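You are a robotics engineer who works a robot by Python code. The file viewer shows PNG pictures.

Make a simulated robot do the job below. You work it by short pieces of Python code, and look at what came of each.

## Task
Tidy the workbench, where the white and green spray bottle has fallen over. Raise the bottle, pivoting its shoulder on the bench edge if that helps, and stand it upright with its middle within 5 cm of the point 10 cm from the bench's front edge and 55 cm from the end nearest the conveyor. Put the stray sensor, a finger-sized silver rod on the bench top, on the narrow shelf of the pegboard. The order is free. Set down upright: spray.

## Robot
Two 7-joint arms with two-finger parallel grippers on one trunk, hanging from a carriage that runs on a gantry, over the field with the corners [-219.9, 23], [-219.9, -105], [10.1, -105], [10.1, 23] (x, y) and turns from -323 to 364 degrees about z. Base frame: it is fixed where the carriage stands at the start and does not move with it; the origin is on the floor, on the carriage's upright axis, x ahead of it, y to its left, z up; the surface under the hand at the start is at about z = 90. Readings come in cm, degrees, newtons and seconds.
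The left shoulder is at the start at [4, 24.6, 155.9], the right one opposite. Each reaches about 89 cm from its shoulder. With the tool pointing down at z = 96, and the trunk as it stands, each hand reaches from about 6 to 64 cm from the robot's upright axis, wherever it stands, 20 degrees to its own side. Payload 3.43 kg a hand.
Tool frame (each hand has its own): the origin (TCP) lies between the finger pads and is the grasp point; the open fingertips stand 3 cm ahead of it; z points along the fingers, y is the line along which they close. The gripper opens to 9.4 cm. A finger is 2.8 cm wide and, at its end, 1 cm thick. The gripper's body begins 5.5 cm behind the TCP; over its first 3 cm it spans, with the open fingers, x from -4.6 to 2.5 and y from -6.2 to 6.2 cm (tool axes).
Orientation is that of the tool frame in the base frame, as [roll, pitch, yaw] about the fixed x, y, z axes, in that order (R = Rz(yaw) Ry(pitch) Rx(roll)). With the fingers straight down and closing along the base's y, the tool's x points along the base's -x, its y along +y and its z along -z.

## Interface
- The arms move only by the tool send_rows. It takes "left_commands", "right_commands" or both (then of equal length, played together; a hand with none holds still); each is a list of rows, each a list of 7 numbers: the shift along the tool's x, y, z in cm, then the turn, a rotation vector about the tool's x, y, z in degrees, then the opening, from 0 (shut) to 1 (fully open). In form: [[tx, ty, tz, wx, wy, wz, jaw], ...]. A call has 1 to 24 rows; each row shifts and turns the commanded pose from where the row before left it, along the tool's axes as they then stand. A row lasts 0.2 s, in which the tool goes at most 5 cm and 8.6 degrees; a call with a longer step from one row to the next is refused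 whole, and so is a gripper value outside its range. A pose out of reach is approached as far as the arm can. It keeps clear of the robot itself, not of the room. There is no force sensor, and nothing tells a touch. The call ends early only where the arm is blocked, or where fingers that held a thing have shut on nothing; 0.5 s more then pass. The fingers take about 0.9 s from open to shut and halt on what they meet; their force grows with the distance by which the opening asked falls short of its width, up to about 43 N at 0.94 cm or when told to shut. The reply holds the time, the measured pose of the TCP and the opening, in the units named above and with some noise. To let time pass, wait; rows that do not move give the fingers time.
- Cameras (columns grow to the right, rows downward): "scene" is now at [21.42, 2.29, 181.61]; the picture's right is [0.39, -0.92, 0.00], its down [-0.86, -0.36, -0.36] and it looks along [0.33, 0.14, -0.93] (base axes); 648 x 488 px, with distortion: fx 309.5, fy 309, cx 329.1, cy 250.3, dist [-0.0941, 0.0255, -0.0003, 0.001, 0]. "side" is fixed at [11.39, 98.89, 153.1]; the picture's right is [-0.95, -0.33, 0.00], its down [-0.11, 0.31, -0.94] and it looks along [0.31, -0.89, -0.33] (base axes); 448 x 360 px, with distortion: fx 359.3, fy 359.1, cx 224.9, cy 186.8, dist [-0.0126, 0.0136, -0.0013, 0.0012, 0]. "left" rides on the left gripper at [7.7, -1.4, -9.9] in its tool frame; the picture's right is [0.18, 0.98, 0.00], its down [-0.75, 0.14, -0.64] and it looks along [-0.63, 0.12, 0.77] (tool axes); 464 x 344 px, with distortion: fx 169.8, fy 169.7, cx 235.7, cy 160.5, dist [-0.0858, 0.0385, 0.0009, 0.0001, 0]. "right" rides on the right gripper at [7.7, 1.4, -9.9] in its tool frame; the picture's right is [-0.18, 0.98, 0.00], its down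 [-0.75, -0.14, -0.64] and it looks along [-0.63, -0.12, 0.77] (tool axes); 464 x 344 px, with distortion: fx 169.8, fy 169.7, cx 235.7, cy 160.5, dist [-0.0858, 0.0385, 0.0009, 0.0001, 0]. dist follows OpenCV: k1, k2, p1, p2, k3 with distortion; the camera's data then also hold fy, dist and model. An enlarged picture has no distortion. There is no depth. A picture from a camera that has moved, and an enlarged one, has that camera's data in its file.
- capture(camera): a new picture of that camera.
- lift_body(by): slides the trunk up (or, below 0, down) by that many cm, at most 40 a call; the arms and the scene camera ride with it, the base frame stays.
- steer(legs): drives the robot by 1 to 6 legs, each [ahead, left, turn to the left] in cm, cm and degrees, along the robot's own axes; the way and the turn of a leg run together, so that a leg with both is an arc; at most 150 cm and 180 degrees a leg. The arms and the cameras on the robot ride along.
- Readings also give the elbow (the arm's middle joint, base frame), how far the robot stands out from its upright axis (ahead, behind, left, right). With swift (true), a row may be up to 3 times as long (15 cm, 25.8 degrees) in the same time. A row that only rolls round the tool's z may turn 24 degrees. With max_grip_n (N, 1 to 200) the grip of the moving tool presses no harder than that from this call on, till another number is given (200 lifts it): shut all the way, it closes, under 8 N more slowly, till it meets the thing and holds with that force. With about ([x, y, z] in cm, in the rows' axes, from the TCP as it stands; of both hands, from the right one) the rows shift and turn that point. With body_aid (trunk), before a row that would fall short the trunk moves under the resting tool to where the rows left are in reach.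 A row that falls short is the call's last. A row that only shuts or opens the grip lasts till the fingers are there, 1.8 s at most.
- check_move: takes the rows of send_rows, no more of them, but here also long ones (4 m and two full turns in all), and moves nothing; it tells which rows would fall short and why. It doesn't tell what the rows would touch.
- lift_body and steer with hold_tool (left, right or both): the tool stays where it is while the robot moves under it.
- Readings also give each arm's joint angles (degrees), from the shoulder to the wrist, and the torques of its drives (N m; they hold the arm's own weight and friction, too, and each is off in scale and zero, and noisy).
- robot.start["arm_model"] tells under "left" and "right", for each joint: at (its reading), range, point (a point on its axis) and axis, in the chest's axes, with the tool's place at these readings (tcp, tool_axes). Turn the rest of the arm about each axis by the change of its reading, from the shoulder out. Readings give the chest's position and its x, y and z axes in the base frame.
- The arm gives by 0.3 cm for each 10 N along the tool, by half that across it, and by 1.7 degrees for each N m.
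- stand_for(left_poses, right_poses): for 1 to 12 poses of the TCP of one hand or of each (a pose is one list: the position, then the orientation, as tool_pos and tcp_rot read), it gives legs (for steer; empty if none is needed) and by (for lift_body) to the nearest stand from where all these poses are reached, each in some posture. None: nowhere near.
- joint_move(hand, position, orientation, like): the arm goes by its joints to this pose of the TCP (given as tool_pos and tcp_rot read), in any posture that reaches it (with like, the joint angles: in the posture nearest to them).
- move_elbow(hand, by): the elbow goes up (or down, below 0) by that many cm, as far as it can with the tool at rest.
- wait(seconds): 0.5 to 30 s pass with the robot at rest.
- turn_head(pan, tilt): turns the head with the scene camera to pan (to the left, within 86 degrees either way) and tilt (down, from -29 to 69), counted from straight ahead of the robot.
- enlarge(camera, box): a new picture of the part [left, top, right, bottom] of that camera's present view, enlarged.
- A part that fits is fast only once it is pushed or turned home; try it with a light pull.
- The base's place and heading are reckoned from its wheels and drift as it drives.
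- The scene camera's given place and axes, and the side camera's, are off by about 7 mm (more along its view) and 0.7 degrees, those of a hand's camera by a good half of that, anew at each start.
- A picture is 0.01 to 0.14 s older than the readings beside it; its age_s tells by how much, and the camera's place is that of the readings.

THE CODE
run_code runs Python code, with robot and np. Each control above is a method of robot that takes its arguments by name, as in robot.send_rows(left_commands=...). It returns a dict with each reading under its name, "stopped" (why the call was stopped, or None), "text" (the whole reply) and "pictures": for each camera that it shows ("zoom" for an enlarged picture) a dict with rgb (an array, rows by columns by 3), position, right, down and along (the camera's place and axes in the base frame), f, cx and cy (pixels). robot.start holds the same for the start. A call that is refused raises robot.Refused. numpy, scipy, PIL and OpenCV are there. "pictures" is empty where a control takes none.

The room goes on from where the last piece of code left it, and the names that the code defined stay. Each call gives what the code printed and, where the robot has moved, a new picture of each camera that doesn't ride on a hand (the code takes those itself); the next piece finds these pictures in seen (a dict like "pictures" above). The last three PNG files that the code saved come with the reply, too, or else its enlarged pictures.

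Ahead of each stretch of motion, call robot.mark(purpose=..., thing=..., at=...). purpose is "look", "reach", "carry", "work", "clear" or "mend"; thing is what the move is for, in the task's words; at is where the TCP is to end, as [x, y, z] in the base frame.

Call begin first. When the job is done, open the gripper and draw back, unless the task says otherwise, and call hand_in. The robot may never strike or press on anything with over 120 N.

Request:
begin()

```text
The code runs in /workdir/runs/start0.
time: 0.0
left_tool_pos: [40.68, 39.75, 147.99]
left_tcp_rot: [-180.0, 0.0, 180.0]
left_grip_width: 9.42
left_joint angles: [-13.8, 132.0, 20.6, 113.9, -72.8, 37.3, 132.8]
left_joint torques: [12.17, 10.25, 6.38, -5.09, -0.15, -0.17, -0.08]
left_elbow: [12.68, 49.11, 178.1]
right_tool_pos: [54.36, -7.45, 100.11]
right_tcp_rot: [-180.0, 0.0, 180.0]
right_grip_width: 9.4
right_joint angles: [24.8, -8.5, -17.0, 56.3, 2.2, -82.5, 16.8]
right_joint torques: [16.93, -5.46, -0.8, 8.44, 0.0, 0.1, 0.09]
right_elbow: [20.61, -18.93, 126.63]
trunk travel left (down, up): [-71.2, 6.9]
robot x, y, heading: [0.0, -0.18, -0.1]
stands out: [59.1, 9.4, 57.5, 31.1]
chest position: [0.01, -0.05, 155.79]
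chest axes: [[1.0, 0.0, 0.0], [0.0, 1.0, 0.0], [0.0, 0.0, 1.0]]
head pan, tilt: [22.9, 68.8]
at 0 s; pictures: scene, side
```

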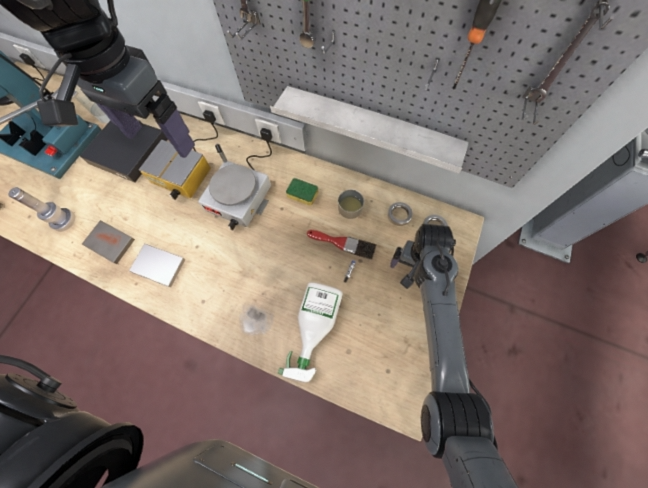

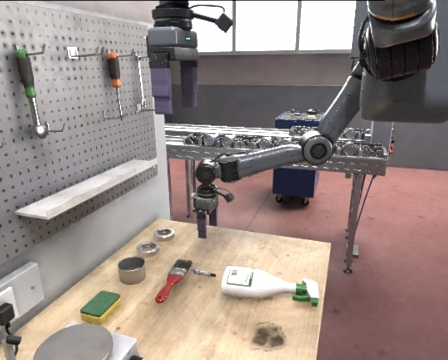

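```python
import json
from PIL import Image
print({k:(v if k not in ('pictures',) else None) for k,v in robot.start.items()})
for k,v in robot.start['pictures'].items(): print(k,{a:b for a,b in v.items() if a!='rgb'})
z1=robot.enlarge(camera='scene',box=[250,240,410,400])
z2=robot.enlarge(camera='side',box=[180,240,340,350])
z3=robot.enlarge(camera='scene',box=[260,70,500,250])
print({a:b for a,b in z1['pictures']['zoom'].items() if a!='rgb'}, z1['pictures']['zoom']['rgb'].shape)
```

```text
{'stopped': None, 'text': 'time: 0.0\nleft_tool_pos: [40.68, 39.75, 147.99]\nleft_tcp_rot: [-180.0, 0.0, 180.0]\nleft_grip_width: 9.42\nleft_joint angles: [-13.8, 132.0, 20.6, 113.9, -72.8, 37.3, 132.8]\nleft_joint torques: [12.17, 10.25, 6.38, -5.09, -0.15, -0.17, -0.08]\nleft_elbow: [12.68, 49.11, 178.1]\nright_tool_pos: [54.36, -7.45, 100.11]\nright_tcp_rot: [-180.0, 0.0, 180.0]\nright_grip_width: 9.4\nright_joint angles: [24.8, -8.5, -17.0, 56.3, 2.2, -82.5, 16.8]\nright_joint torques: [16.93, -5.46, -0.8, 8.44, 0.0, 0.1, 0.09]\nright_elbow: [20.61, -18.93, 126.63]\ntrunk travel left (down, up): [-71.2, 6.9]\nrobot x, y, heading: [0.0, -0.18, -0.1]\nstands out: [59.1, 9.4, 57.5, 31.1]\nchest position: [0.01, -0.05, 155.79]\nchest axes: [[1.0, 0.0, 0.0], [0.0, 1.0, 0.0], [0.0, 0.0, 1.0]]\nhead pan, tilt: [22.9, 68.8]', 'time': 0.0, 'left_tool_pos': [40.68, 39.75, 147.99], 'left_tcp_rot': [-180.0, 0.0, 180.0], 'left_grip_width': 9.42, 'left_joint angles': [-13.8, 132.0, 20.6, 113.9, -72.8, 37.3, 132.8], 'left_joint torques': [12.17, 10.25, 6.38, -5.09, -0.15, -0.17, -0.08], 'left_elbow': [12.68, 49.11, 178.1], 'right_tool_pos': [54.36, -7.45, 100.11], 'right_tcp_rot': [-180.0, 0.0, 180.0], 'right_grip_width': 9.4, 'right_joint angles': [24.8, -8.5, -17.0, 56.3, 2.2, -82.5, 16.8],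 'right_joint torques': [16.93, -5.46, -0.8, 8.44, 0.0, 0.1, 0.09], 'right_elbow': [20.61, -18.93, 126.63], 'trunk travel left (down, up)': [-71.2, 6.9], 'robot x, y, heading': [0.0, -0.18, -0.1], 'stands out': [59.1, 9.4, 57.5, 31.1], 'chest position': [0.01, -0.05, 155.79], 'chest axes': [[1.0, 0.0, 0.0], [0.0, 1.0, 0.0], [0.0, 0.0, 1.0]], 'head pan, tilt': [22.9, 68.8], 'pictures': None, 'arm_model': {'left': {'at': [-13.79, 132.01, 20.59, 113.94, -72.75, 37.33, 132.78], 'range': [[-66.0, 170.0], [-23.0, 147.0], [-147.0, 147.0], [2.0, 144.0], [-84.0, 84.0], [-115.0, 115.0], [-172.0, 172.0]], 'point': [[4.0, 17.32, 0.0], [4.0, 24.62, 0.0], [5.62, 32.17, 6.61], [12.44, 49.06, 22.12], [37.43, 36.26, 17.34], [40.65, 39.74, 11.13], [40.65, 39.74, 5.63]], 'axis': [[0.0, -1.0, 0.0], [0.9712, 0.0, -0.2384], [-0.1595, -0.7431, -0.6499], [0.1757, 0.6265, -0.7594], [-0.54, -0.5836, -0.6064], [-0.734, 0.6792, 0.0], [0.0, 0.0, 1.0]], 'slides': [False, False, False, False, False, False, False], 'tcp': [40.65, 39.74, -7.87], 'tool_axes': [[-1.0, 0.0, 0.0], [0.0, 1.0, 0.0], [0.0, 0.0, -1.0]]}, 'right': {'at': [24.83, -8.48, -17.05, 56.34, 2.24, -82.49, 16.76], 'range': [[-66.0, 170.0], [-23.0, 147.0], [-147.0, 147.0], [2.0, 144.0], [-84.0, 84.0], [-115.0, 115.0], [-172.0, 172.0]], 'point': [[4.0, -17.32, 0.0], [4.0, -24.62, 0.0], [8.22, -23.12, -9.12], [20.73, -18.71, -29.03], [46.87, -9.69, -35.83], [54.29, -7.45, -36.85], [54.29, -7.45, -42.35]], 'axis': [[0.0, -1.0, 0.0], [-0.9075, 0.0, -0.42], [0.4154, 0.1475, -0.8976], [0.3253, -0.9456, -0.0049], [-0.1251, -0.0379, -0.9914], [0.2884, -0.9575, 0.0002], [0.0001, -0.0002, -1.0]], 'slides': [False, False, False, False, False, False, False], 'tcp': [54.29, -7.46, -55.85], 'tool_axes': [[-1.0, 0.0, -0.0001], [0.0, 1.0, -0.0002], [0.0001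, -0.0002, -1.0]]}}}
scene {'position': array([ 21.42,   2.29, 181.61]), 'right': array([ 0.3895, -0.921 ,  0.    ]), 'down': array([-0.8584, -0.363 , -0.3624]), 'along': array([ 0.3337,  0.1411, -0.932 ]), 'f': 309.5, 'cx': 329.1, 'cy': 250.3, 'fy': 309.0, 'dist': array([-0.0941,  0.0255, -0.0003,  0.001 ,  0.    ]), 'model': 'radial', 'age_s': 0.1}
right {'position': array([ 46.53,  -5.97, 110.03]), 'right': array([ 0.1838,  0.983 , -0.0025]), 'down': array([ 0.7533, -0.1393,  0.6427]), 'along': array([ 0.6314, -0.12  , -0.7661]), 'f': 169.8, 'cx': 235.7, 'cy': 160.5, 'fy': 169.7, 'dist': array([-0.0858,  0.0385,  0.0009,  0.0001,  0.    ]), 'model': 'radial', 'age_s': 0.104}
left {'position': array([ 33.05,  38.49, 158.01]), 'right': array([-1.844e-01,  9.828e-01, -3.000e-04]), 'down': array([0.7531, 0.1415, 0.6425]), 'along': array([ 0.6316,  0.1182, -0.7663]), 'f': 169.8, 'cx': 235.7, 'cy': 160.5, 'fy': 169.7, 'dist': array([-0.0858,  0.0385,  0.0009,  0.0001,  0.    ]), 'model': 'radial', 'age_s': 0.101}
side {'position': array([ 11.39,  98.89, 153.1 ]), 'right': array([-0.9452, -0.3266,  0.    ]), 'down': array([-0.107 ,  0.3096, -0.9448]), 'along': array([ 0.3086, -0.893 , -0.3276]), 'f': 359.3, 'cx': 224.9, 'cy': 186.8, 'fy': 359.1, 'dist': array([-0.0126,  0.0136, -0.0013,  0.0012,  0.    ]), 'model': 'radial', 'age_s': 0.094}
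{'position': array([ 21.42,   2.29, 181.61]), 'right': array([ 0.3895, -0.921 ,  0.    ]), 'down': array([-0.8584, -0.363 , -0.3624]), 'along': array([ 0.3337,  0.1411, -0.932 ]), 'f': 916.3, 'cx': 321.7, 'cy': 30.7, 'age_s': 0.1} (488, 648, 3)
at 0 s; pictures: 002_zoom.png, 003_zoom.png, 004_zoom.png
```

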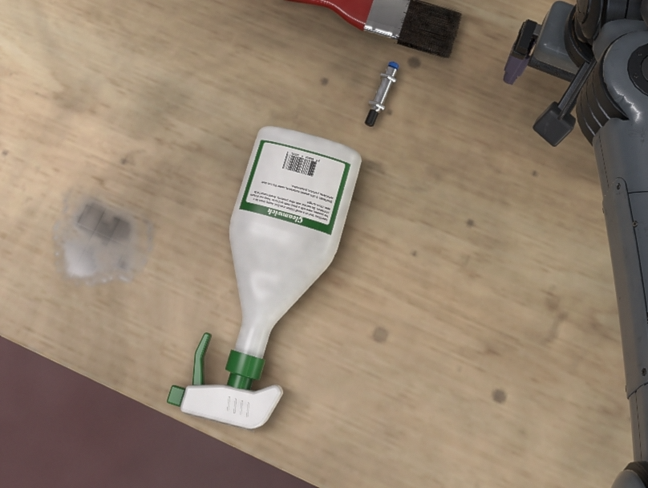

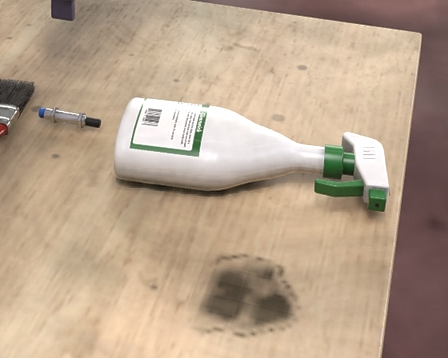

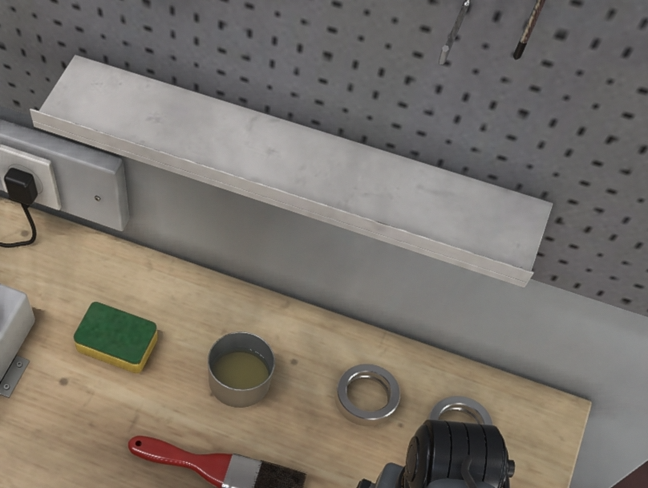

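```python
import cv2
from scipy.spatial.transform import Rotation as Rot
def ray(c,u,v):
    fx=c['f'];fy=c.get('fy',fx)
    if 'dist' in c:
        K=np.array([[fx,0,c['cx']],[0,fy,c['cy']],[0,0,1]])
        p=cv2.undistortPoints(np.array([[[u,v]]],float),K,np.array(c['dist'],float))[0,0]
    else: p=[(u-c['cx'])/fx,(v-c['cy'])/fy]
    d=p[0]*np.array(c['right'])+p[1]*np.array(c['down'])+np.array(c['along'])
    return np.array(c['position'],float),d/np.linalg.norm(d)
def onz(c,u,v,z):
    o,d=ray(c,u,v); return o+d*(z-o[2])/d[2]
def tri(*obs):
    A=np.zeros((3,3));b=np.zeros(3);R=[]
    for c,u,v in obs:
        o,d=ray(c,u,v);M=np.eye(3)-np.outer(d,d);A+=M;b+=M@o;R.append((o,M))
    p=np.linalg.solve(A,b)
    return p.round(2),[round(float(np.linalg.norm(M@(p-o))),2) for o,M in R]
def proj(c,P):
    P=np.atleast_2d(np.array(P,float))-np.array(c['position'])
    X=np.stack([P@np.array(c['right']),P@np.array(c['down']),P@np.array(c['along'])],1)
    fx=c['f'];fy=c.get('fy',fx)
    K=np.array([[fx,0,c['cx']],[0,fy,c['cy']],[0,0,1]])
    return cv2.projectPoints(X,np.zeros(3),np.zeros(3),K,np.array(c.get('dist',np.zeros(5)),float))[0][:,0]
def save(c,name,s=1):
    im=Image.fromarray(np.asarray(c['rgb']).astype(np.uint8))
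    if s!=1: im=im.resize((int(im.width*s),int(im.height*s)),Image.LANCZOS)
    im.save(name)
def zoom(cam,box): return robot.enlarge(camera=cam,box=box)['pictures']['zoom']
def cap(cam): return robot.capture(camera=cam)['pictures'][cam]
S0=robot.start['pictures']['scene'];D0=robot.start['pictures']['side']
Z1=z1['pictures']['zoom'];Z2=z2['pictures']['zoom'];Z3=z3['pictures']['zoom']
R0=cap('right');L0=cap('left')
save(R0,'r.png',2);save(L0,'l.png',2);save(D0,'d.png',2.5)
```

```text
at 0 s; pictures: r.png, l.png, d.png
```

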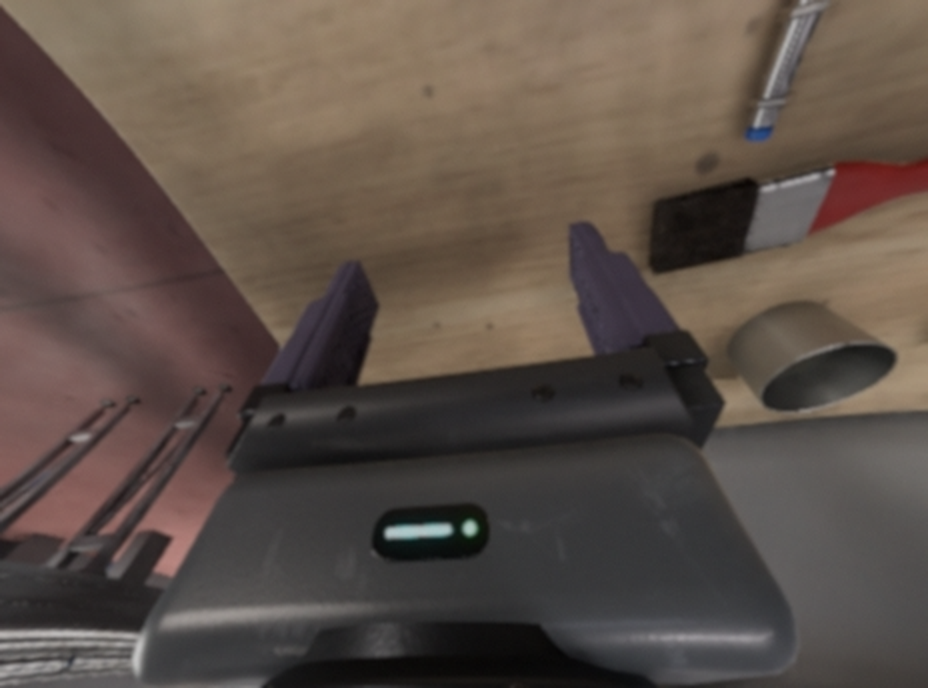

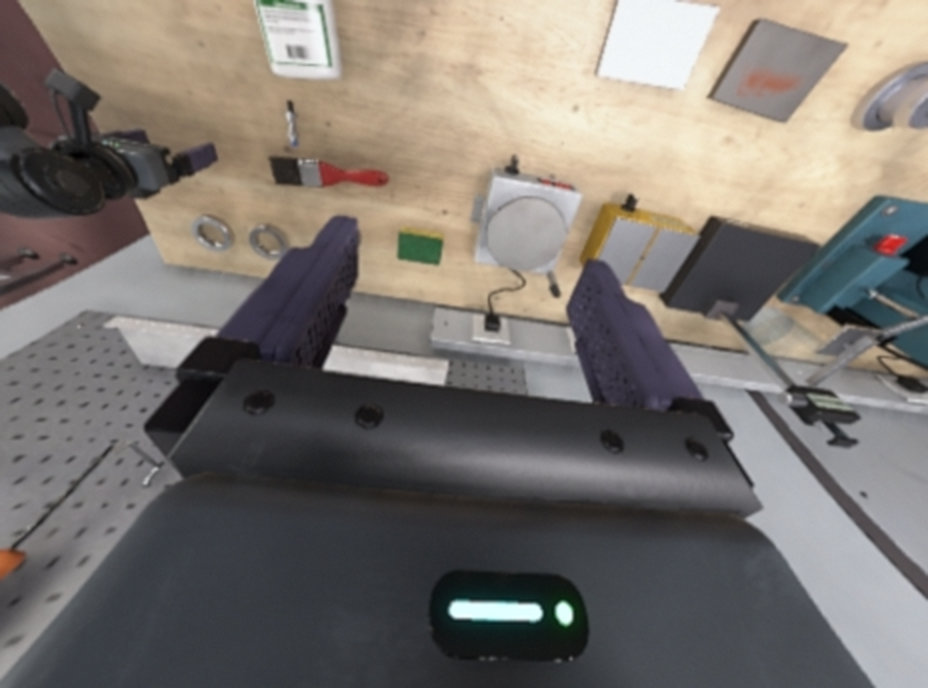

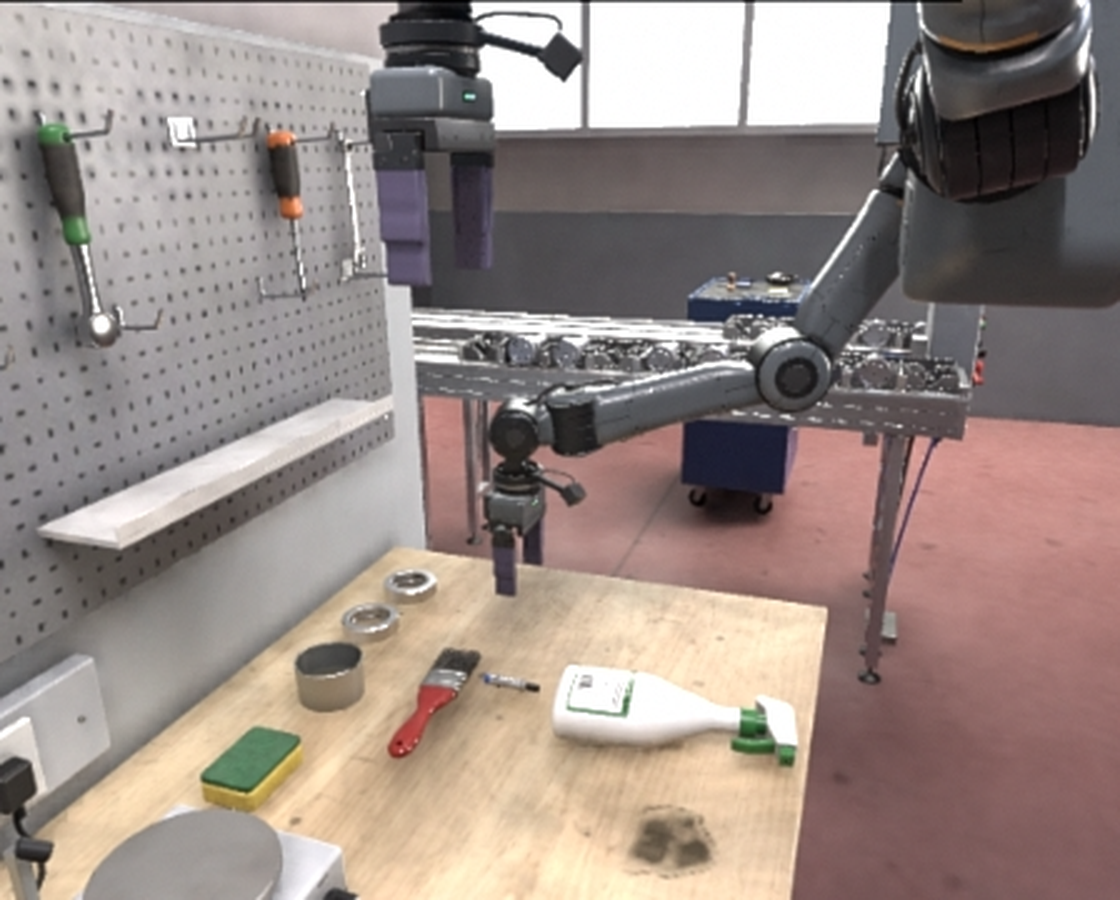

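```python
print('back corner',tri((Z3,591,401),(D0,398/2.5,547/2.5),(L0,163/2,263/2)))
print('sensor blue',tri((Z1,394,63),(Z2,40,111),(R0,758/2,137/2),(L0,294/2,146/2)))
print('sensor blue',tri((Z1,394,63),(R0,758/2,137/2)))
print('sensor black',tri((Z1,370,124),(Z2,100,123),(L0,290/2,101/2)))
print('knot',tri((Z1,414,62),(R0,708/2,161/2)))
for z in (90,):
    print('front edge scene',[onz(S0,u,v,z).round(1) for u,v in [(0,237),(140,307),(280,377),(420,440)]])
    print('front edge Z1',[onz(Z1,u,v,z).round(1) for u,v in [(0,336),(318,487)]])
    print('end scene',[onz(S0,u,v,z).round(1) for u,v in [(484.5,217),(470,270),(462,305)]])
    print('side',[onz(D0,u/2.5,v/2.5,z).round(1) for u,v in [(398,547),(826,607),(792,899)]])
    print('Z2',[onz(Z2,u,v,z).round(1) for u,v in [(421,33),(381,357),(200,1)]])
A=zoom('scene',[275,330,335,390]);B=zoom('scene',[290,275,350,345]);C=zoom('side',[215,255,330,315])
```

```text
back corner (array([ 86.25, -28.12,  88.39]), [0.63, 0.47, 0.17])
sensor blue (array([53.18,  8.19, 90.3 ]), [0.74, 0.08, 0.42, 0.33])
sensor blue (array([52.81,  7.56, 91.71]), [0.38, 0.38])
sensor black (array([46.16,  7.89, 89.7 ]), [0.64, 0.29, 0.7])
knot (array([53.87,  5.73, 91.1 ]), [0.45, 0.45])
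front edge scene [array([ 13.6, 125.1,  90. ]), array([14.3, 62.4, 90. ]), array([14., 14., 90.]), array([ 13.8, -27. ,  90. ])]
front edge Z1 [array([13.7, 32.2, 90. ]), array([13.6, -0.7, 90. ])]
end scene [array([ 85.9, -27.7,  90. ]), array([ 65.4, -27.4,  90. ]), array([ 53.5, -27.8,  90. ])]
side [array([ 83.7, -24.5,  90. ]), array([ 13.3, -26. ,  90. ]), array([12.6, 32.3, 90. ])]
Z2 [array([ 13.2, -25.9,  90. ]), array([12.8, 32. , 90. ]), array([ 43.3, -25.5,  90. ])]
at 0 s; pictures: 007_zoom.png, 008_zoom.png, 009_zoom.png
```

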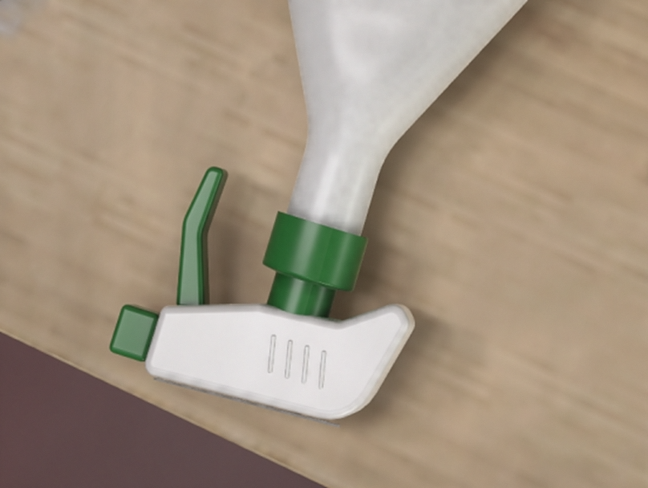

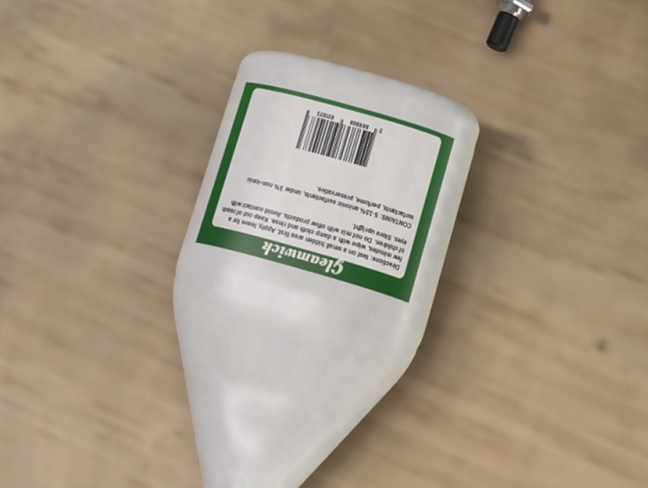

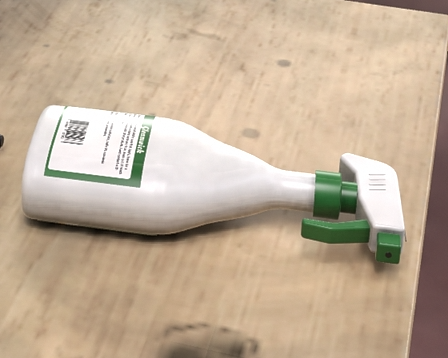

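```python
print('label corners')
print(tri((B,246,82),(C,44,175)), tri((B,196,242),(C,141,187)), tri((B,454,138),(C,66,106)), tri((B,409,302),(C,154,115)))
print('barcode',tri((B,336,137),(C,72,132)))
print('grooves',tri((A,298,361),(C,377,181)))
print('nozzle',tri((A,115,328),(C,389,245)))
print('trigger tip',tri((A,217,168),(C,303,221)))
for n,c,u,v in [('baseL',B,243,55),('baseR',B,480,115),('shL',B,174,290),('shR',B,417,358),('neckL0',A,309,135),('neckR0',A,386,158),('neckL1',A,288,212),('neckR1',A,363,235),('collarL',A,278,212),('collarR',A,368,238),('collarL2',A,262,263),('collarR2',A,352,290),('stemL',A,267,304),('stemR',A,329,318),('headtopL',A,150,376),('headtopR',A,345,419),('tail',A,412,315),('noz',A,110,350),('trig',A,217,168)]:
    print(n,onz(c,u,v,93).round(2))
Zs=zoom('side',[10,140,170,240]);Zs2=zoom('scene',[335,250,370,290]); Zr=zoom('right',[330,0,464,100])
```

```text
label corners
(array([39.69, 16.58, 93.82]), [0.26, 0.26]) (array([32.68, 15.7 , 93.81]), [0.29, 0.29]) (array([40.9 ,  7.54, 94.06]), [0.2, 0.2]) (array([33.94,  6.66, 94.12]), [0.16, 0.16])
barcode (array([38.91, 12.03, 94.81]), [0.15, 0.15])
grooves (array([16.78,  8.47, 93.13]), [0.26, 0.26])
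nozzle (array([15.24, 14.78, 92.43]), [0.27, 0.27])
trigger tip (array([21.32, 13.81, 92.29]), [0.31, 0.31])
baseL [41.16 17.37 93.  ]
baseR [42.69  6.99 93.  ]
shL [30.93 15.88 93.  ]
shR [32.3   5.57 93.  ]
neckL0 [23.88 11.24 93.  ]
neckR0 [24.23  8.42 93.  ]
neckL1 [21.27 10.84 93.  ]
neckR1 [21.6   8.12 93.  ]
collarL [21.13 11.16 93.  ]
collarR [21.57  7.92 93.  ]
collarL2 [19.4  10.97 93.  ]
collarR2 [19.82  7.74 93.  ]
stemL [18.27 10.25 93.  ]
stemR [18.69  8.09 93.  ]
headtopL [14.65 12.94 93.  ]
headtopR [16.01  6.27 93.  ]
tail [19.89  5.51 93.  ]
noz [14.85 14.57 93.  ]
trig [21.62 13.75 93.  ]
at 0 s; pictures: 010_zoom.png, 011_zoom.png, 012_zoom.png
```

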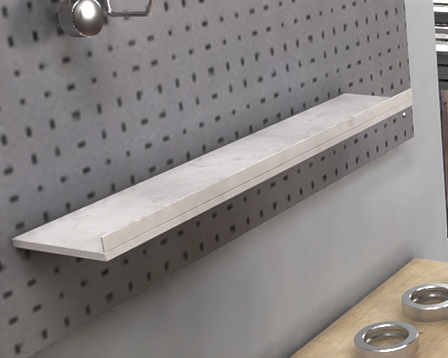

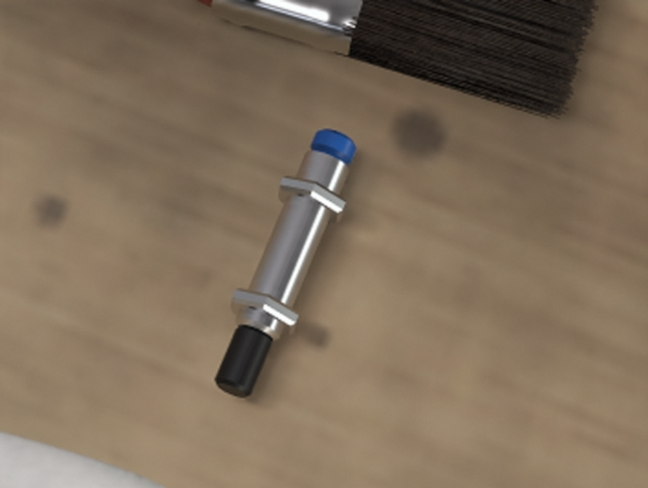

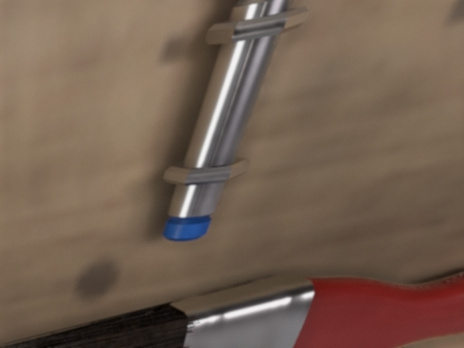

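```python
Zl=zoom('left',[110,0,210,100]);Zd=zoom('side',[170,195,250,285]);Zg=zoom('scene',[370,220,450,290])
print('shelf',tri((Z3,74,56),(Zs,13,239)),tri((Z3,30,109),(Zs,102,236)),tri((Z3,553,203),(Zs,343,94)),tri((Z3,534,272),(Zs,411,89)))
```

```text
shelf (array([ 83.96,  41.47, 119.95]), [0.13, 0.13]) (array([ 74.18,  41.38, 121.52]), [0.12, 0.12]) (array([ 84.7 ,  -9.75, 119.76]), [0.16, 0.16]) (array([ 74.6 ,  -9.7 , 121.33]), [0.23, 0.23])
at 0 s; pictures: 013_zoom.png, 014_zoom.png, 015_zoom.png
```

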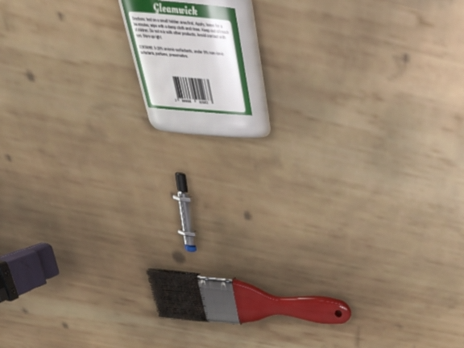

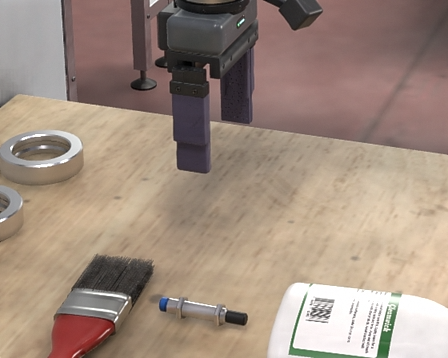

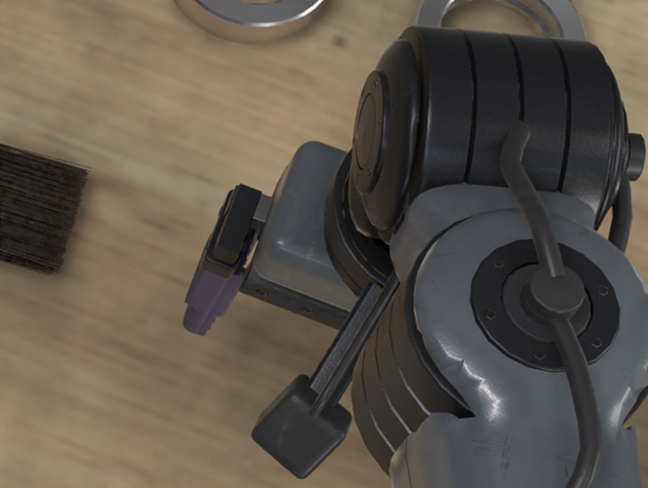

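```python
tipsR=np.array([[54.33+dx,-7.47+dy,97.05] for dy in (5.7,4.7,-4.7,-5.7) for dx in (1.4,-1.4)])
tipsL=np.array([[40.67+dx,39.73+dy,144.97] for dy in (5.7,4.7,-4.7,-5.7) for dx in (1.4,-1.4)])
def mark(c,P,name,s=2):
    im=cv2.resize(np.asarray(c['rgb']).astype(np.uint8),None,fx=s,fy=s,interpolation=cv2.INTER_CUBIC)
    for p in proj(c,P):
        cv2.circle(im,(int((p[0]+.5)*s),int((p[1]+.5)*s)),2,(255,0,0),-1)
    Image.fromarray(im).save(name)
print(proj(Zd,tipsR).round(1).tolist(),proj(Zg,tipsR).round(1).tolist(),proj(Zl,tipsR).round(1).tolist(),proj(R0,tipsR).round(1).tolist(),sep='\n')
Zd2=zoom('side',[135,60,215,125]);Zg2=zoom('scene',[100,95,210,170])
print(proj(Zd2,tipsL).round(1).tolist(),proj(Zg2,tipsL).round(1).tolist(),sep='\n')
mark(Zd2,tipsL,'a.png');mark(Zg2,tipsL,'b.png');mark(R0,tipsR,'c.png',3)
```

```text
[[177.6, 166.9], [208.1, 171.8], [182.2, 161.8], [212.4, 166.7], [222.0, 117.8], [250.6, 122.0], [226.0, 113.4], [254.3, 117.6]]
[[167.4, 273.9], [145.6, 332.0], [189.9, 282.6], [168.3, 340.9], [404.5, 365.7], [384.9, 425.8], [427.7, 374.7], [408.3, 435.0]]
[[61.6, 275.2], [52.9, 245.3], [51.1, 273.3], [42.1, 243.2], [-49.7, 254.5], [-62.2, 223.2], [-60.6, 252.5], [-73.5, 221.0]]
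[[300.0, 138.6], [301.6, 109.9], [289.0, 140.2], [289.2, 111.8], [191.0, 154.9], [180.0, 130.3], [181.5, 156.4], [169.6, 132.2]]
[[118.3, 297.0], [201.3, 301.2], [134.5, 292.9], [216.5, 296.9], [266.4, 258.9], [340.0, 262.0], [278.6, 255.8], [351.4, 258.8]]
[[195.8, 203.1], [135.6, 273.3], [224.2, 213.6], [164.4, 284.2], [500.2, 314.7], [444.4, 389.6], [530.5, 325.8], [475.1, 401.1]]
at 0 s; pictures: a.png, b.png, c.png
```

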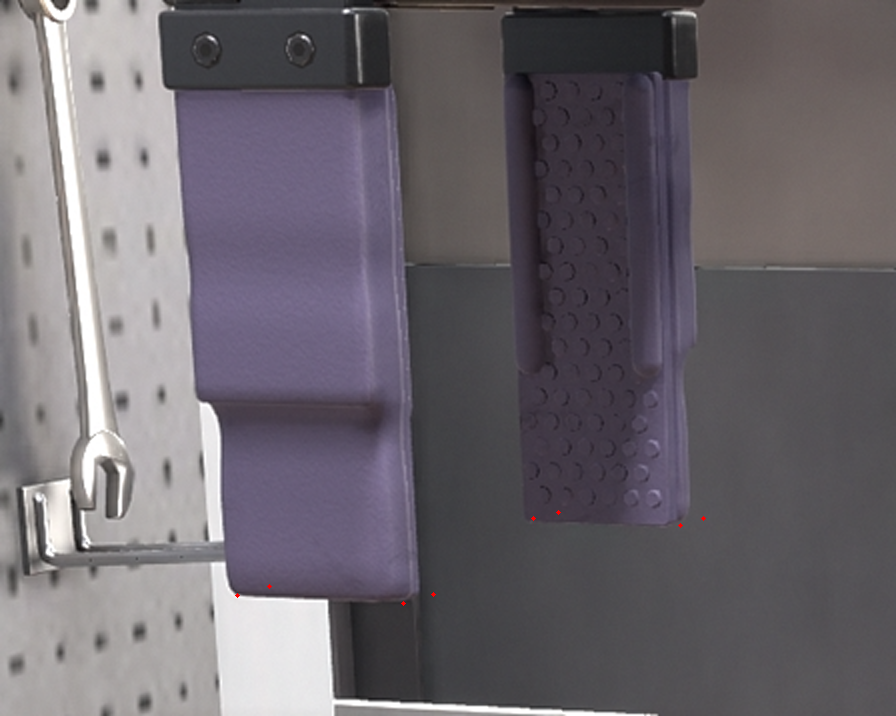

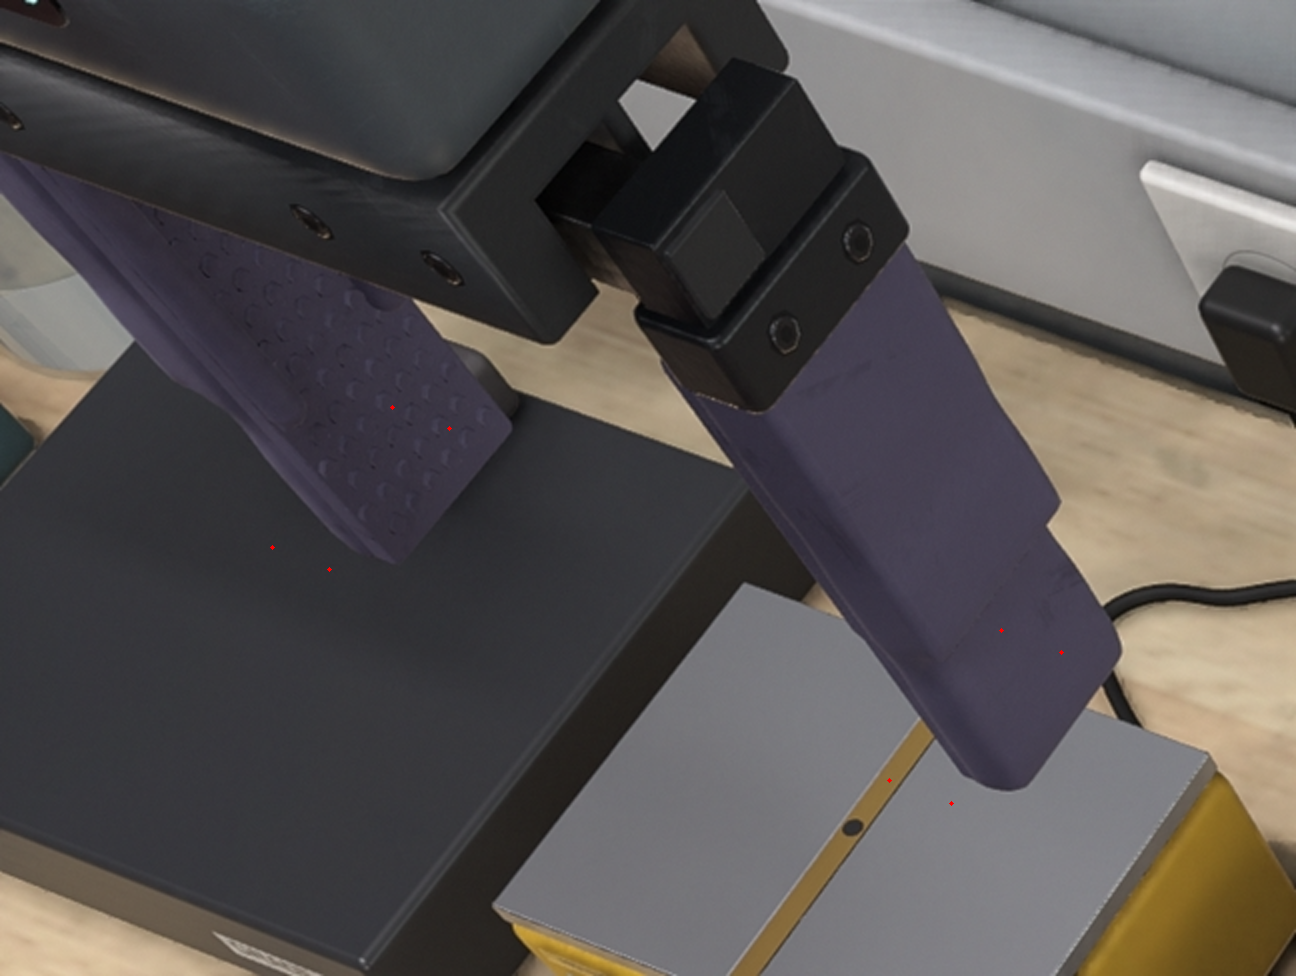

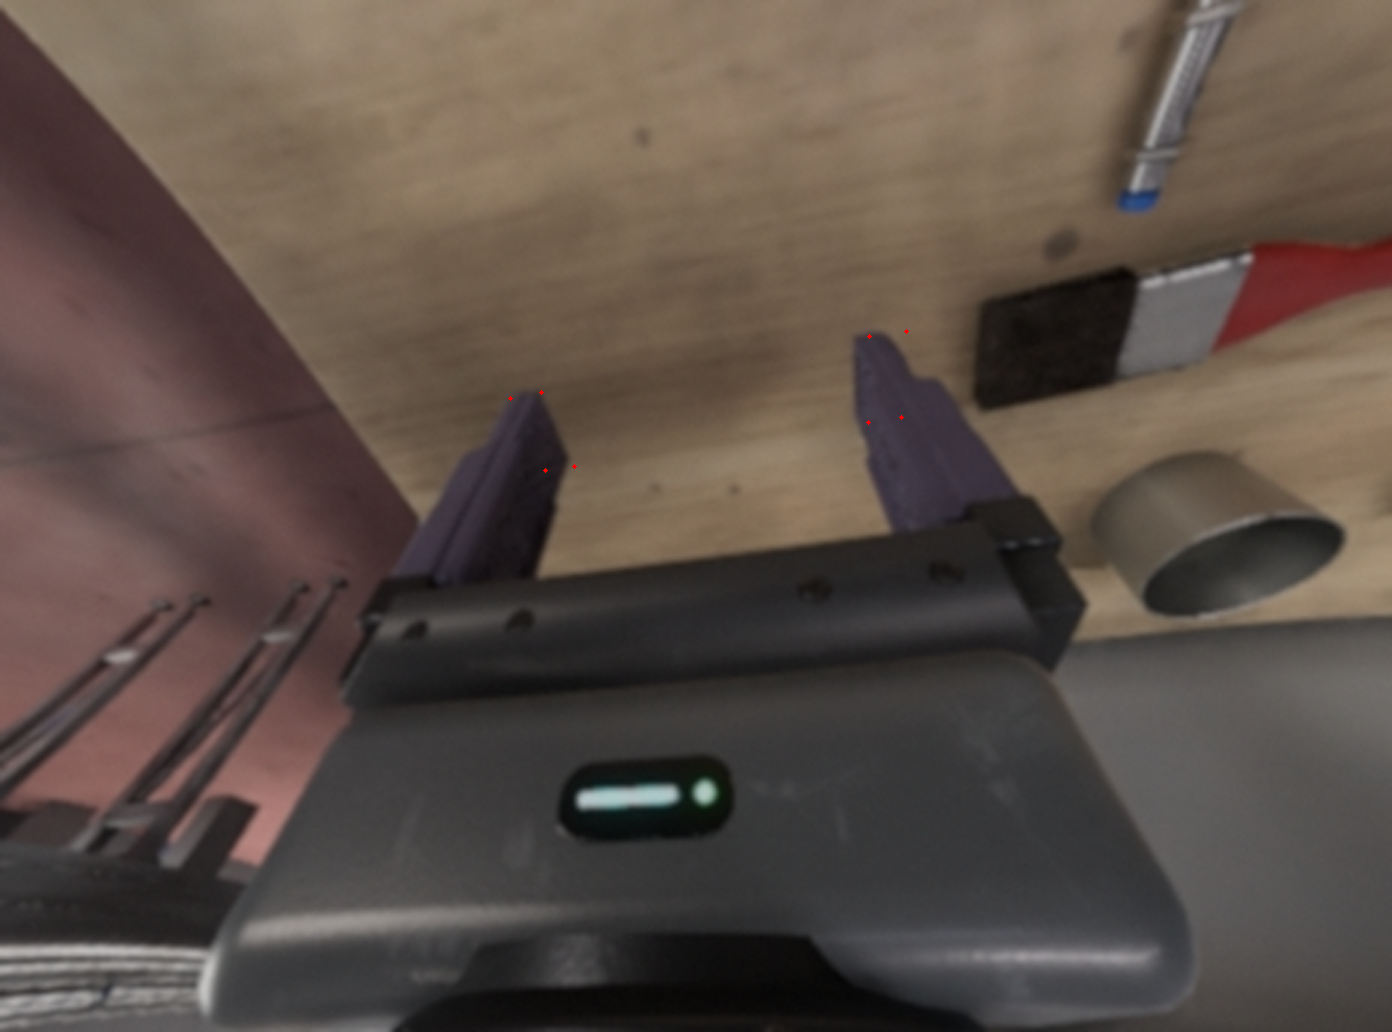

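```python
from scipy.optimize import least_squares
names=['scene','side','left','right']
def corr(c,e):
    Rm=np.stack([c['right'],c['down'],c['along']],1)
    R2=Rm@Rot.from_rotvec(np.radians(e[3:])).as_matrix()
    d=dict(c);d['position']=np.array(c['position'])+Rm@e[:3];d['right'],d['down'],d['along']=R2[:,0],R2[:,1],R2[:,2]
    return d
# known points: (cam, pic, u,v, P, sigma px)
known=[('side',Zd2,115,297,tipsL[0],4),('side',Zd2,204,300,(tipsL[1]+tipsL[3])/2,4),('side',Zd2,262,260,tipsL[4],4),('side',Zd2,335,262,tipsL[5],4),
('side',Zd,177,169,tipsR[0],2),('side',Zd,207,174,tipsR[1],2),('side',Zd,221,120.5,tipsR[4],2),('side',Zd,249,124.5,tipsR[5],2),
('scene',Zg2,257,212,tipsL[2],4),('scene',Zg2,198,282,tipsL[3],4),('scene',Zg2,563,325,tipsL[6],5),('scene',Zg2,508,398,tipsL[7],5),
('scene',Zg,183,329,tipsR[1],4),('scene',Zg,204,337,tipsR[3],4),
('left',Zl,59,274,tipsR[0],2),('left',Zl,51,243,tipsR[1],2),
('right',R0,854/3-.33,337/3-.33,tipsR[3],1.5),('right',R0,856/3-.33,417/3-.33,tipsR[2],2),('right',R0,539/3-.33,390/3-.33,tipsR[5],1.5),('right',R0,569/3-.33,461/3-.33,tipsR[4],1.5),
('left',L0,357/2-.25,219/2-.25,tipsL[5],1.5),('left',L0,585/2-.25,259/2-.25,tipsL[3],1.5),('left',L0,566/2-.25,308/2-.25,tipsL[2],2),('left',L0,358/2-.25,275/2-.25,tipsL[4],2)]
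feat={
'knot':[('scene',Zs2,418,133,3),('right',Zr,96,280,2),('left',Zl,178,257,1)],
'knot2':[('scene',Zs2,50,210,3),('left',Zl,247.5,215.5,1)],
'knot3':[('scene',Zs2,316,335,4),('right',Zr,176,49,4)],
'blue':[('scene',Zs2,334,146,4),('right',Zr,187,226,3),('left',Zl,191,248,1),('side',Zd,164.5,304.5,1.5)],
'nut1':[('scene',Zs2,312,196,4),('right',Zr,205,171,3),('left',Zl,187,233,1),('side',Zd,181,307.5,1.5)],
'nut2':[('scene',Zs2,265,309,4),('right',Zr,258,26,3),('left',Zl,182,197,1),('side',Zd,221,315,1.5)],
'black':[('scene',Zs2,232,388,4),('left',Zl,180,173,1),('side',Zd,246,319.5,1.5)],
'hole':[('scene',Z3,138,443,1.5),('left',Zl,338,313,1),('side',D0,399/2.5-.3,745/2.5-.3,.7)],
'lab1':[('scene',B,246,82,2),('side',C,44,175,1.5),('left',Zl,252,115,1)],
'lab2':[('scene',B,196,242,2),('side',C,141,187,1.5)],
'lab3':[('scene',B,454,138,2),('left',Zl,147,107,1)],
'bar':[('scene',B,336,137,3),('side',C,72,132,1.5),('left',Zl,193,91,1.5)],
'groove':[('scene',A,298,361,2),('side',C,377,181,1.5)],
'corner':[('scene',Z3,591,401,1.5),('side',Zd,17,94,2),('left',L0,163/2,263/2,1)],
'sh1':[('scene',Z3,74,56,1.5),('side',Zs,13,239,1.5)],'sh2':[('scene',Z3,30,109,1.5),('side',Zs,102,236,1.5)],
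'sh3':[('scene',Z3,553,203,1.5),('side',Zs,343,94,1.5)],'sh4':[('scene',Z3,534,272,1.5),('side',Zs,411,89,1.5)]}
def BA():
    fk=list(feat)
    x0=np.concatenate([np.zeros(24),[90]]+[tri(*[(o[1],o[2],o[3]) for o in feat[k]])[0] for k in fk])
    def res(x):
        E={n:x[6*i:6*i+6] for i,n in enumerate(names)};r=[]
        for n in names:
            s=1 if n in('scene','side') else .6
            r+=list(E[n]/(s*np.array([.5,.5,.8,.5,.5,.5])))
        for n,c,u,v,P,s in known: r+=list((proj(corr(c,E[n]),P)[0]-[u,v])/s)
        for i,k in enumerate(fk):
            P=x[25+3*i:28+3*i]
            for n,c,u,v,s in feat[k]: r+=list((proj(corr(c,E[n]),P)[0]-[u,v])/s)
            if k.startswith('knot') or k=='corner': r.append((P[2]-x[24])/.05)
        return np.array(r)
    s=least_squares(res,x0,loss='soft_l1')
    print('cost',s.cost,len(s.fun),'bench z',s.x[24], 'max',np.abs(s.fun).max())
    E={n:s.x[6*i:6*i+6] for i,n in enumerate(names)}
    for n in names: print(n,E[n].round(2))
    F={k:s.x[25+3*i:28+3*i] for i,k in enumerate(fk)}
    for k in fk: print(k,F[k].round(2))
    return E,F
E,F=BA()
sc=lambda c:corr(c,E['scene']);sd=lambda c:corr(c,E['side']);lc=lambda c:corr(c,E['left']);rc=lambda c:corr(c,E['right'])
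z=90
print('front edge scene',[onz(sc(S0),u,v,z).round(1) for u,v in [(0,237),(140,307),(280,377),(420,440)]])
print('front edge Z1',[onz(sc(Z1),u,v,z).round(1) for u,v in [(0,336),(318,487)]])
print('end scene',[onz(sc(S0),u,v,z).round(1) for u,v in [(484.5,217),(470,270),(462,305)]])
print('Z2',[onz(sd(Z2),u,v,z).round(1) for u,v in [(421,33),(381,357),(200,1)]])
for n,c,u,v in [('baseL',B,243,55),('baseR',B,480,115),('shL',B,174,290),('shR',B,417,358),('neckL0',A,309,135),('neckR0',A,386,158),('neckL1',A,288,212),('neckR1',A,363,235),('collarL',A,278,212),('collarR',A,368,238),('collarL2',A,262,263),('collarR2',A,352,290),('stemL',A,267,304),('stemR',A,329,318),('headtopL',A,150,376),('headtopR',A,345,419),('tail',A,412,315),('noz',A,110,350),('trig',A,217,168),('trigIn',A,227,175)]:
    print(n,onz(sc(c),u,v,92.8).round(2))
print('stain',onz(sc(Z1),100,240,90))
```

```text
cost 9.364853596485506 172 bench z 89.82766390941393 max 1.2086766852253468
scene [-0.48  0.03  0.23 -0.09 -0.59  0.08]
side [-0.07  0.23  0.    0.16  0.12  0.37]
left [-0.1  -0.12  0.47  0.12  0.06 -0.19]
right [ 0.2   0.16 -0.58 -0.04  0.16  0.06]
knot [54.    7.06 89.83]
knot2 [48.41 15.02 89.83]
knot3 [47.99  7.55 89.83]
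blue [52.54  8.92 90.7 ]
nut1 [51.06  8.86 90.76]
nut2 [47.79  8.86 90.8 ]
black [45.61  8.92 90.77]
hole [56.32 25.02 91.21]
lab1 [39.1  17.75 94.68]
lab2 [32.2  16.84 94.63]
lab3 [40.23  8.76 95.02]
bar [38.3  13.21 95.67]
groove [16.48  9.65 93.84]
corner [ 84.88 -25.93  89.83]
sh1 [ 82.69  42.15 120.64]
sh2 [ 73.11  42.07 122.14]
sh3 [ 83.17  -8.31 120.45]
sh4 [ 73.34  -8.32 121.96]
front edge scene [array([ 12.6, 127.6,  90. ]), array([13.5, 63.9, 90. ]), array([13.3, 15.2, 90. ]), array([ 13.3, -25.7,  90. ])]
front edge Z1 [array([13. , 33.4, 90. ]), array([13. ,  0.6, 90. ])]
end scene [array([ 84.8, -26. ,  90. ]), array([ 64.5, -25.8,  90. ]), array([ 52.7, -26.2,  90. ])]
Z2 [array([ 13.2, -25.7,  90. ]), array([12.9, 32.2, 90. ]), array([ 43.3, -25.8,  90. ])]
baseL [40.52 18.66 92.8 ]
baseR [42.05  8.27 92.8 ]
shL [30.29 17.14 92.8 ]
shR [31.68  6.83 92.8 ]
neckL0 [23.25 12.48 92.8 ]
neckR0 [23.61  9.67 92.8 ]
neckL1 [20.64 12.08 92.8 ]
neckR1 [20.97  9.36 92.8 ]
collarL [20.5 12.4 92.8]
collarR [20.95  9.16 92.8 ]
collarL2 [18.77 12.2  92.8 ]
collarR2 [19.2   8.97 92.8 ]
stemL [17.64 11.48 92.8 ]
stemR [18.07  9.33 92.8 ]
headtopL [14.   14.18 92.8 ]
headtopR [15.39  7.5  92.8 ]
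tail [19.27  6.74 92.8 ]
noz [14.2 15.8 92.8]
trig [20.98 14.99 92.8 ]
trigIn [20.91 14.57 92.8 ]
stain [24.65064132 28.92194916 90.        ]
at 0 s; pictures: none, as the robot has not moved
```

```python
T1=zoom('scene',[280,0,500,120]);T2=zoom('side',[10,40,160,150])
b0=np.array([41.3,13.46,92.8]);ax=np.array([-20.5,-2.73,0]);ax/=np.linalg.norm(ax);lat=np.cross([0,0,1],-ax)
def rect(c,o,e1,e2,r1,r2,k=60):
    s=np.arange(r1[0],r1[1],1/k);t=np.arange(r2[0],r2[1],1/k)
    P=o+s[None,:,None]*e1+t[:,None,None]*e2
    uv=proj(c,P.reshape(-1,3)).reshape(len(t),len(s),2).astype(np.float32)
    im=cv2.remap(np.asarray(c['rgb']).astype(np.uint8),uv[...,0],uv[...,1],cv2.INTER_CUBIC)
    ov=im.copy()
    for a in range(int(np.ceil(r1[0])),int(r1[1])+1):
        x=int((a-r1[0])*k);cv2.line(ov,(x,0),(x,len(t)),(0,0,255),1);cv2.putText(im,str(a),(x+2,12),0,.4,(255,255,0));cv2.putText(ov,str(a),(x+2,12),0,.4,(255,255,0))
    for a in range(int(np.ceil(r2[0])),int(r2[1])+1):
        y=int((a-r2[0])*k);cv2.line(ov,(0,y),(len(s),y),(0,0,255),1);cv2.putText(im,str(a),(2,y-2),0,.4,(255,255,0));cv2.putText(ov,str(a),(2,y-2),0,.4,(255,255,0))
    return cv2.addWeighted(im,.65,ov,.35,0)
Image.fromarray(rect(sc(A),b0,ax,lat,(13,29),(-6,7))).save('a.png');save(T1,'b.png',1.5);save(T2,'c.png',2)
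```

```text
at 0 s; pictures: a.png, b.png, c.png
```

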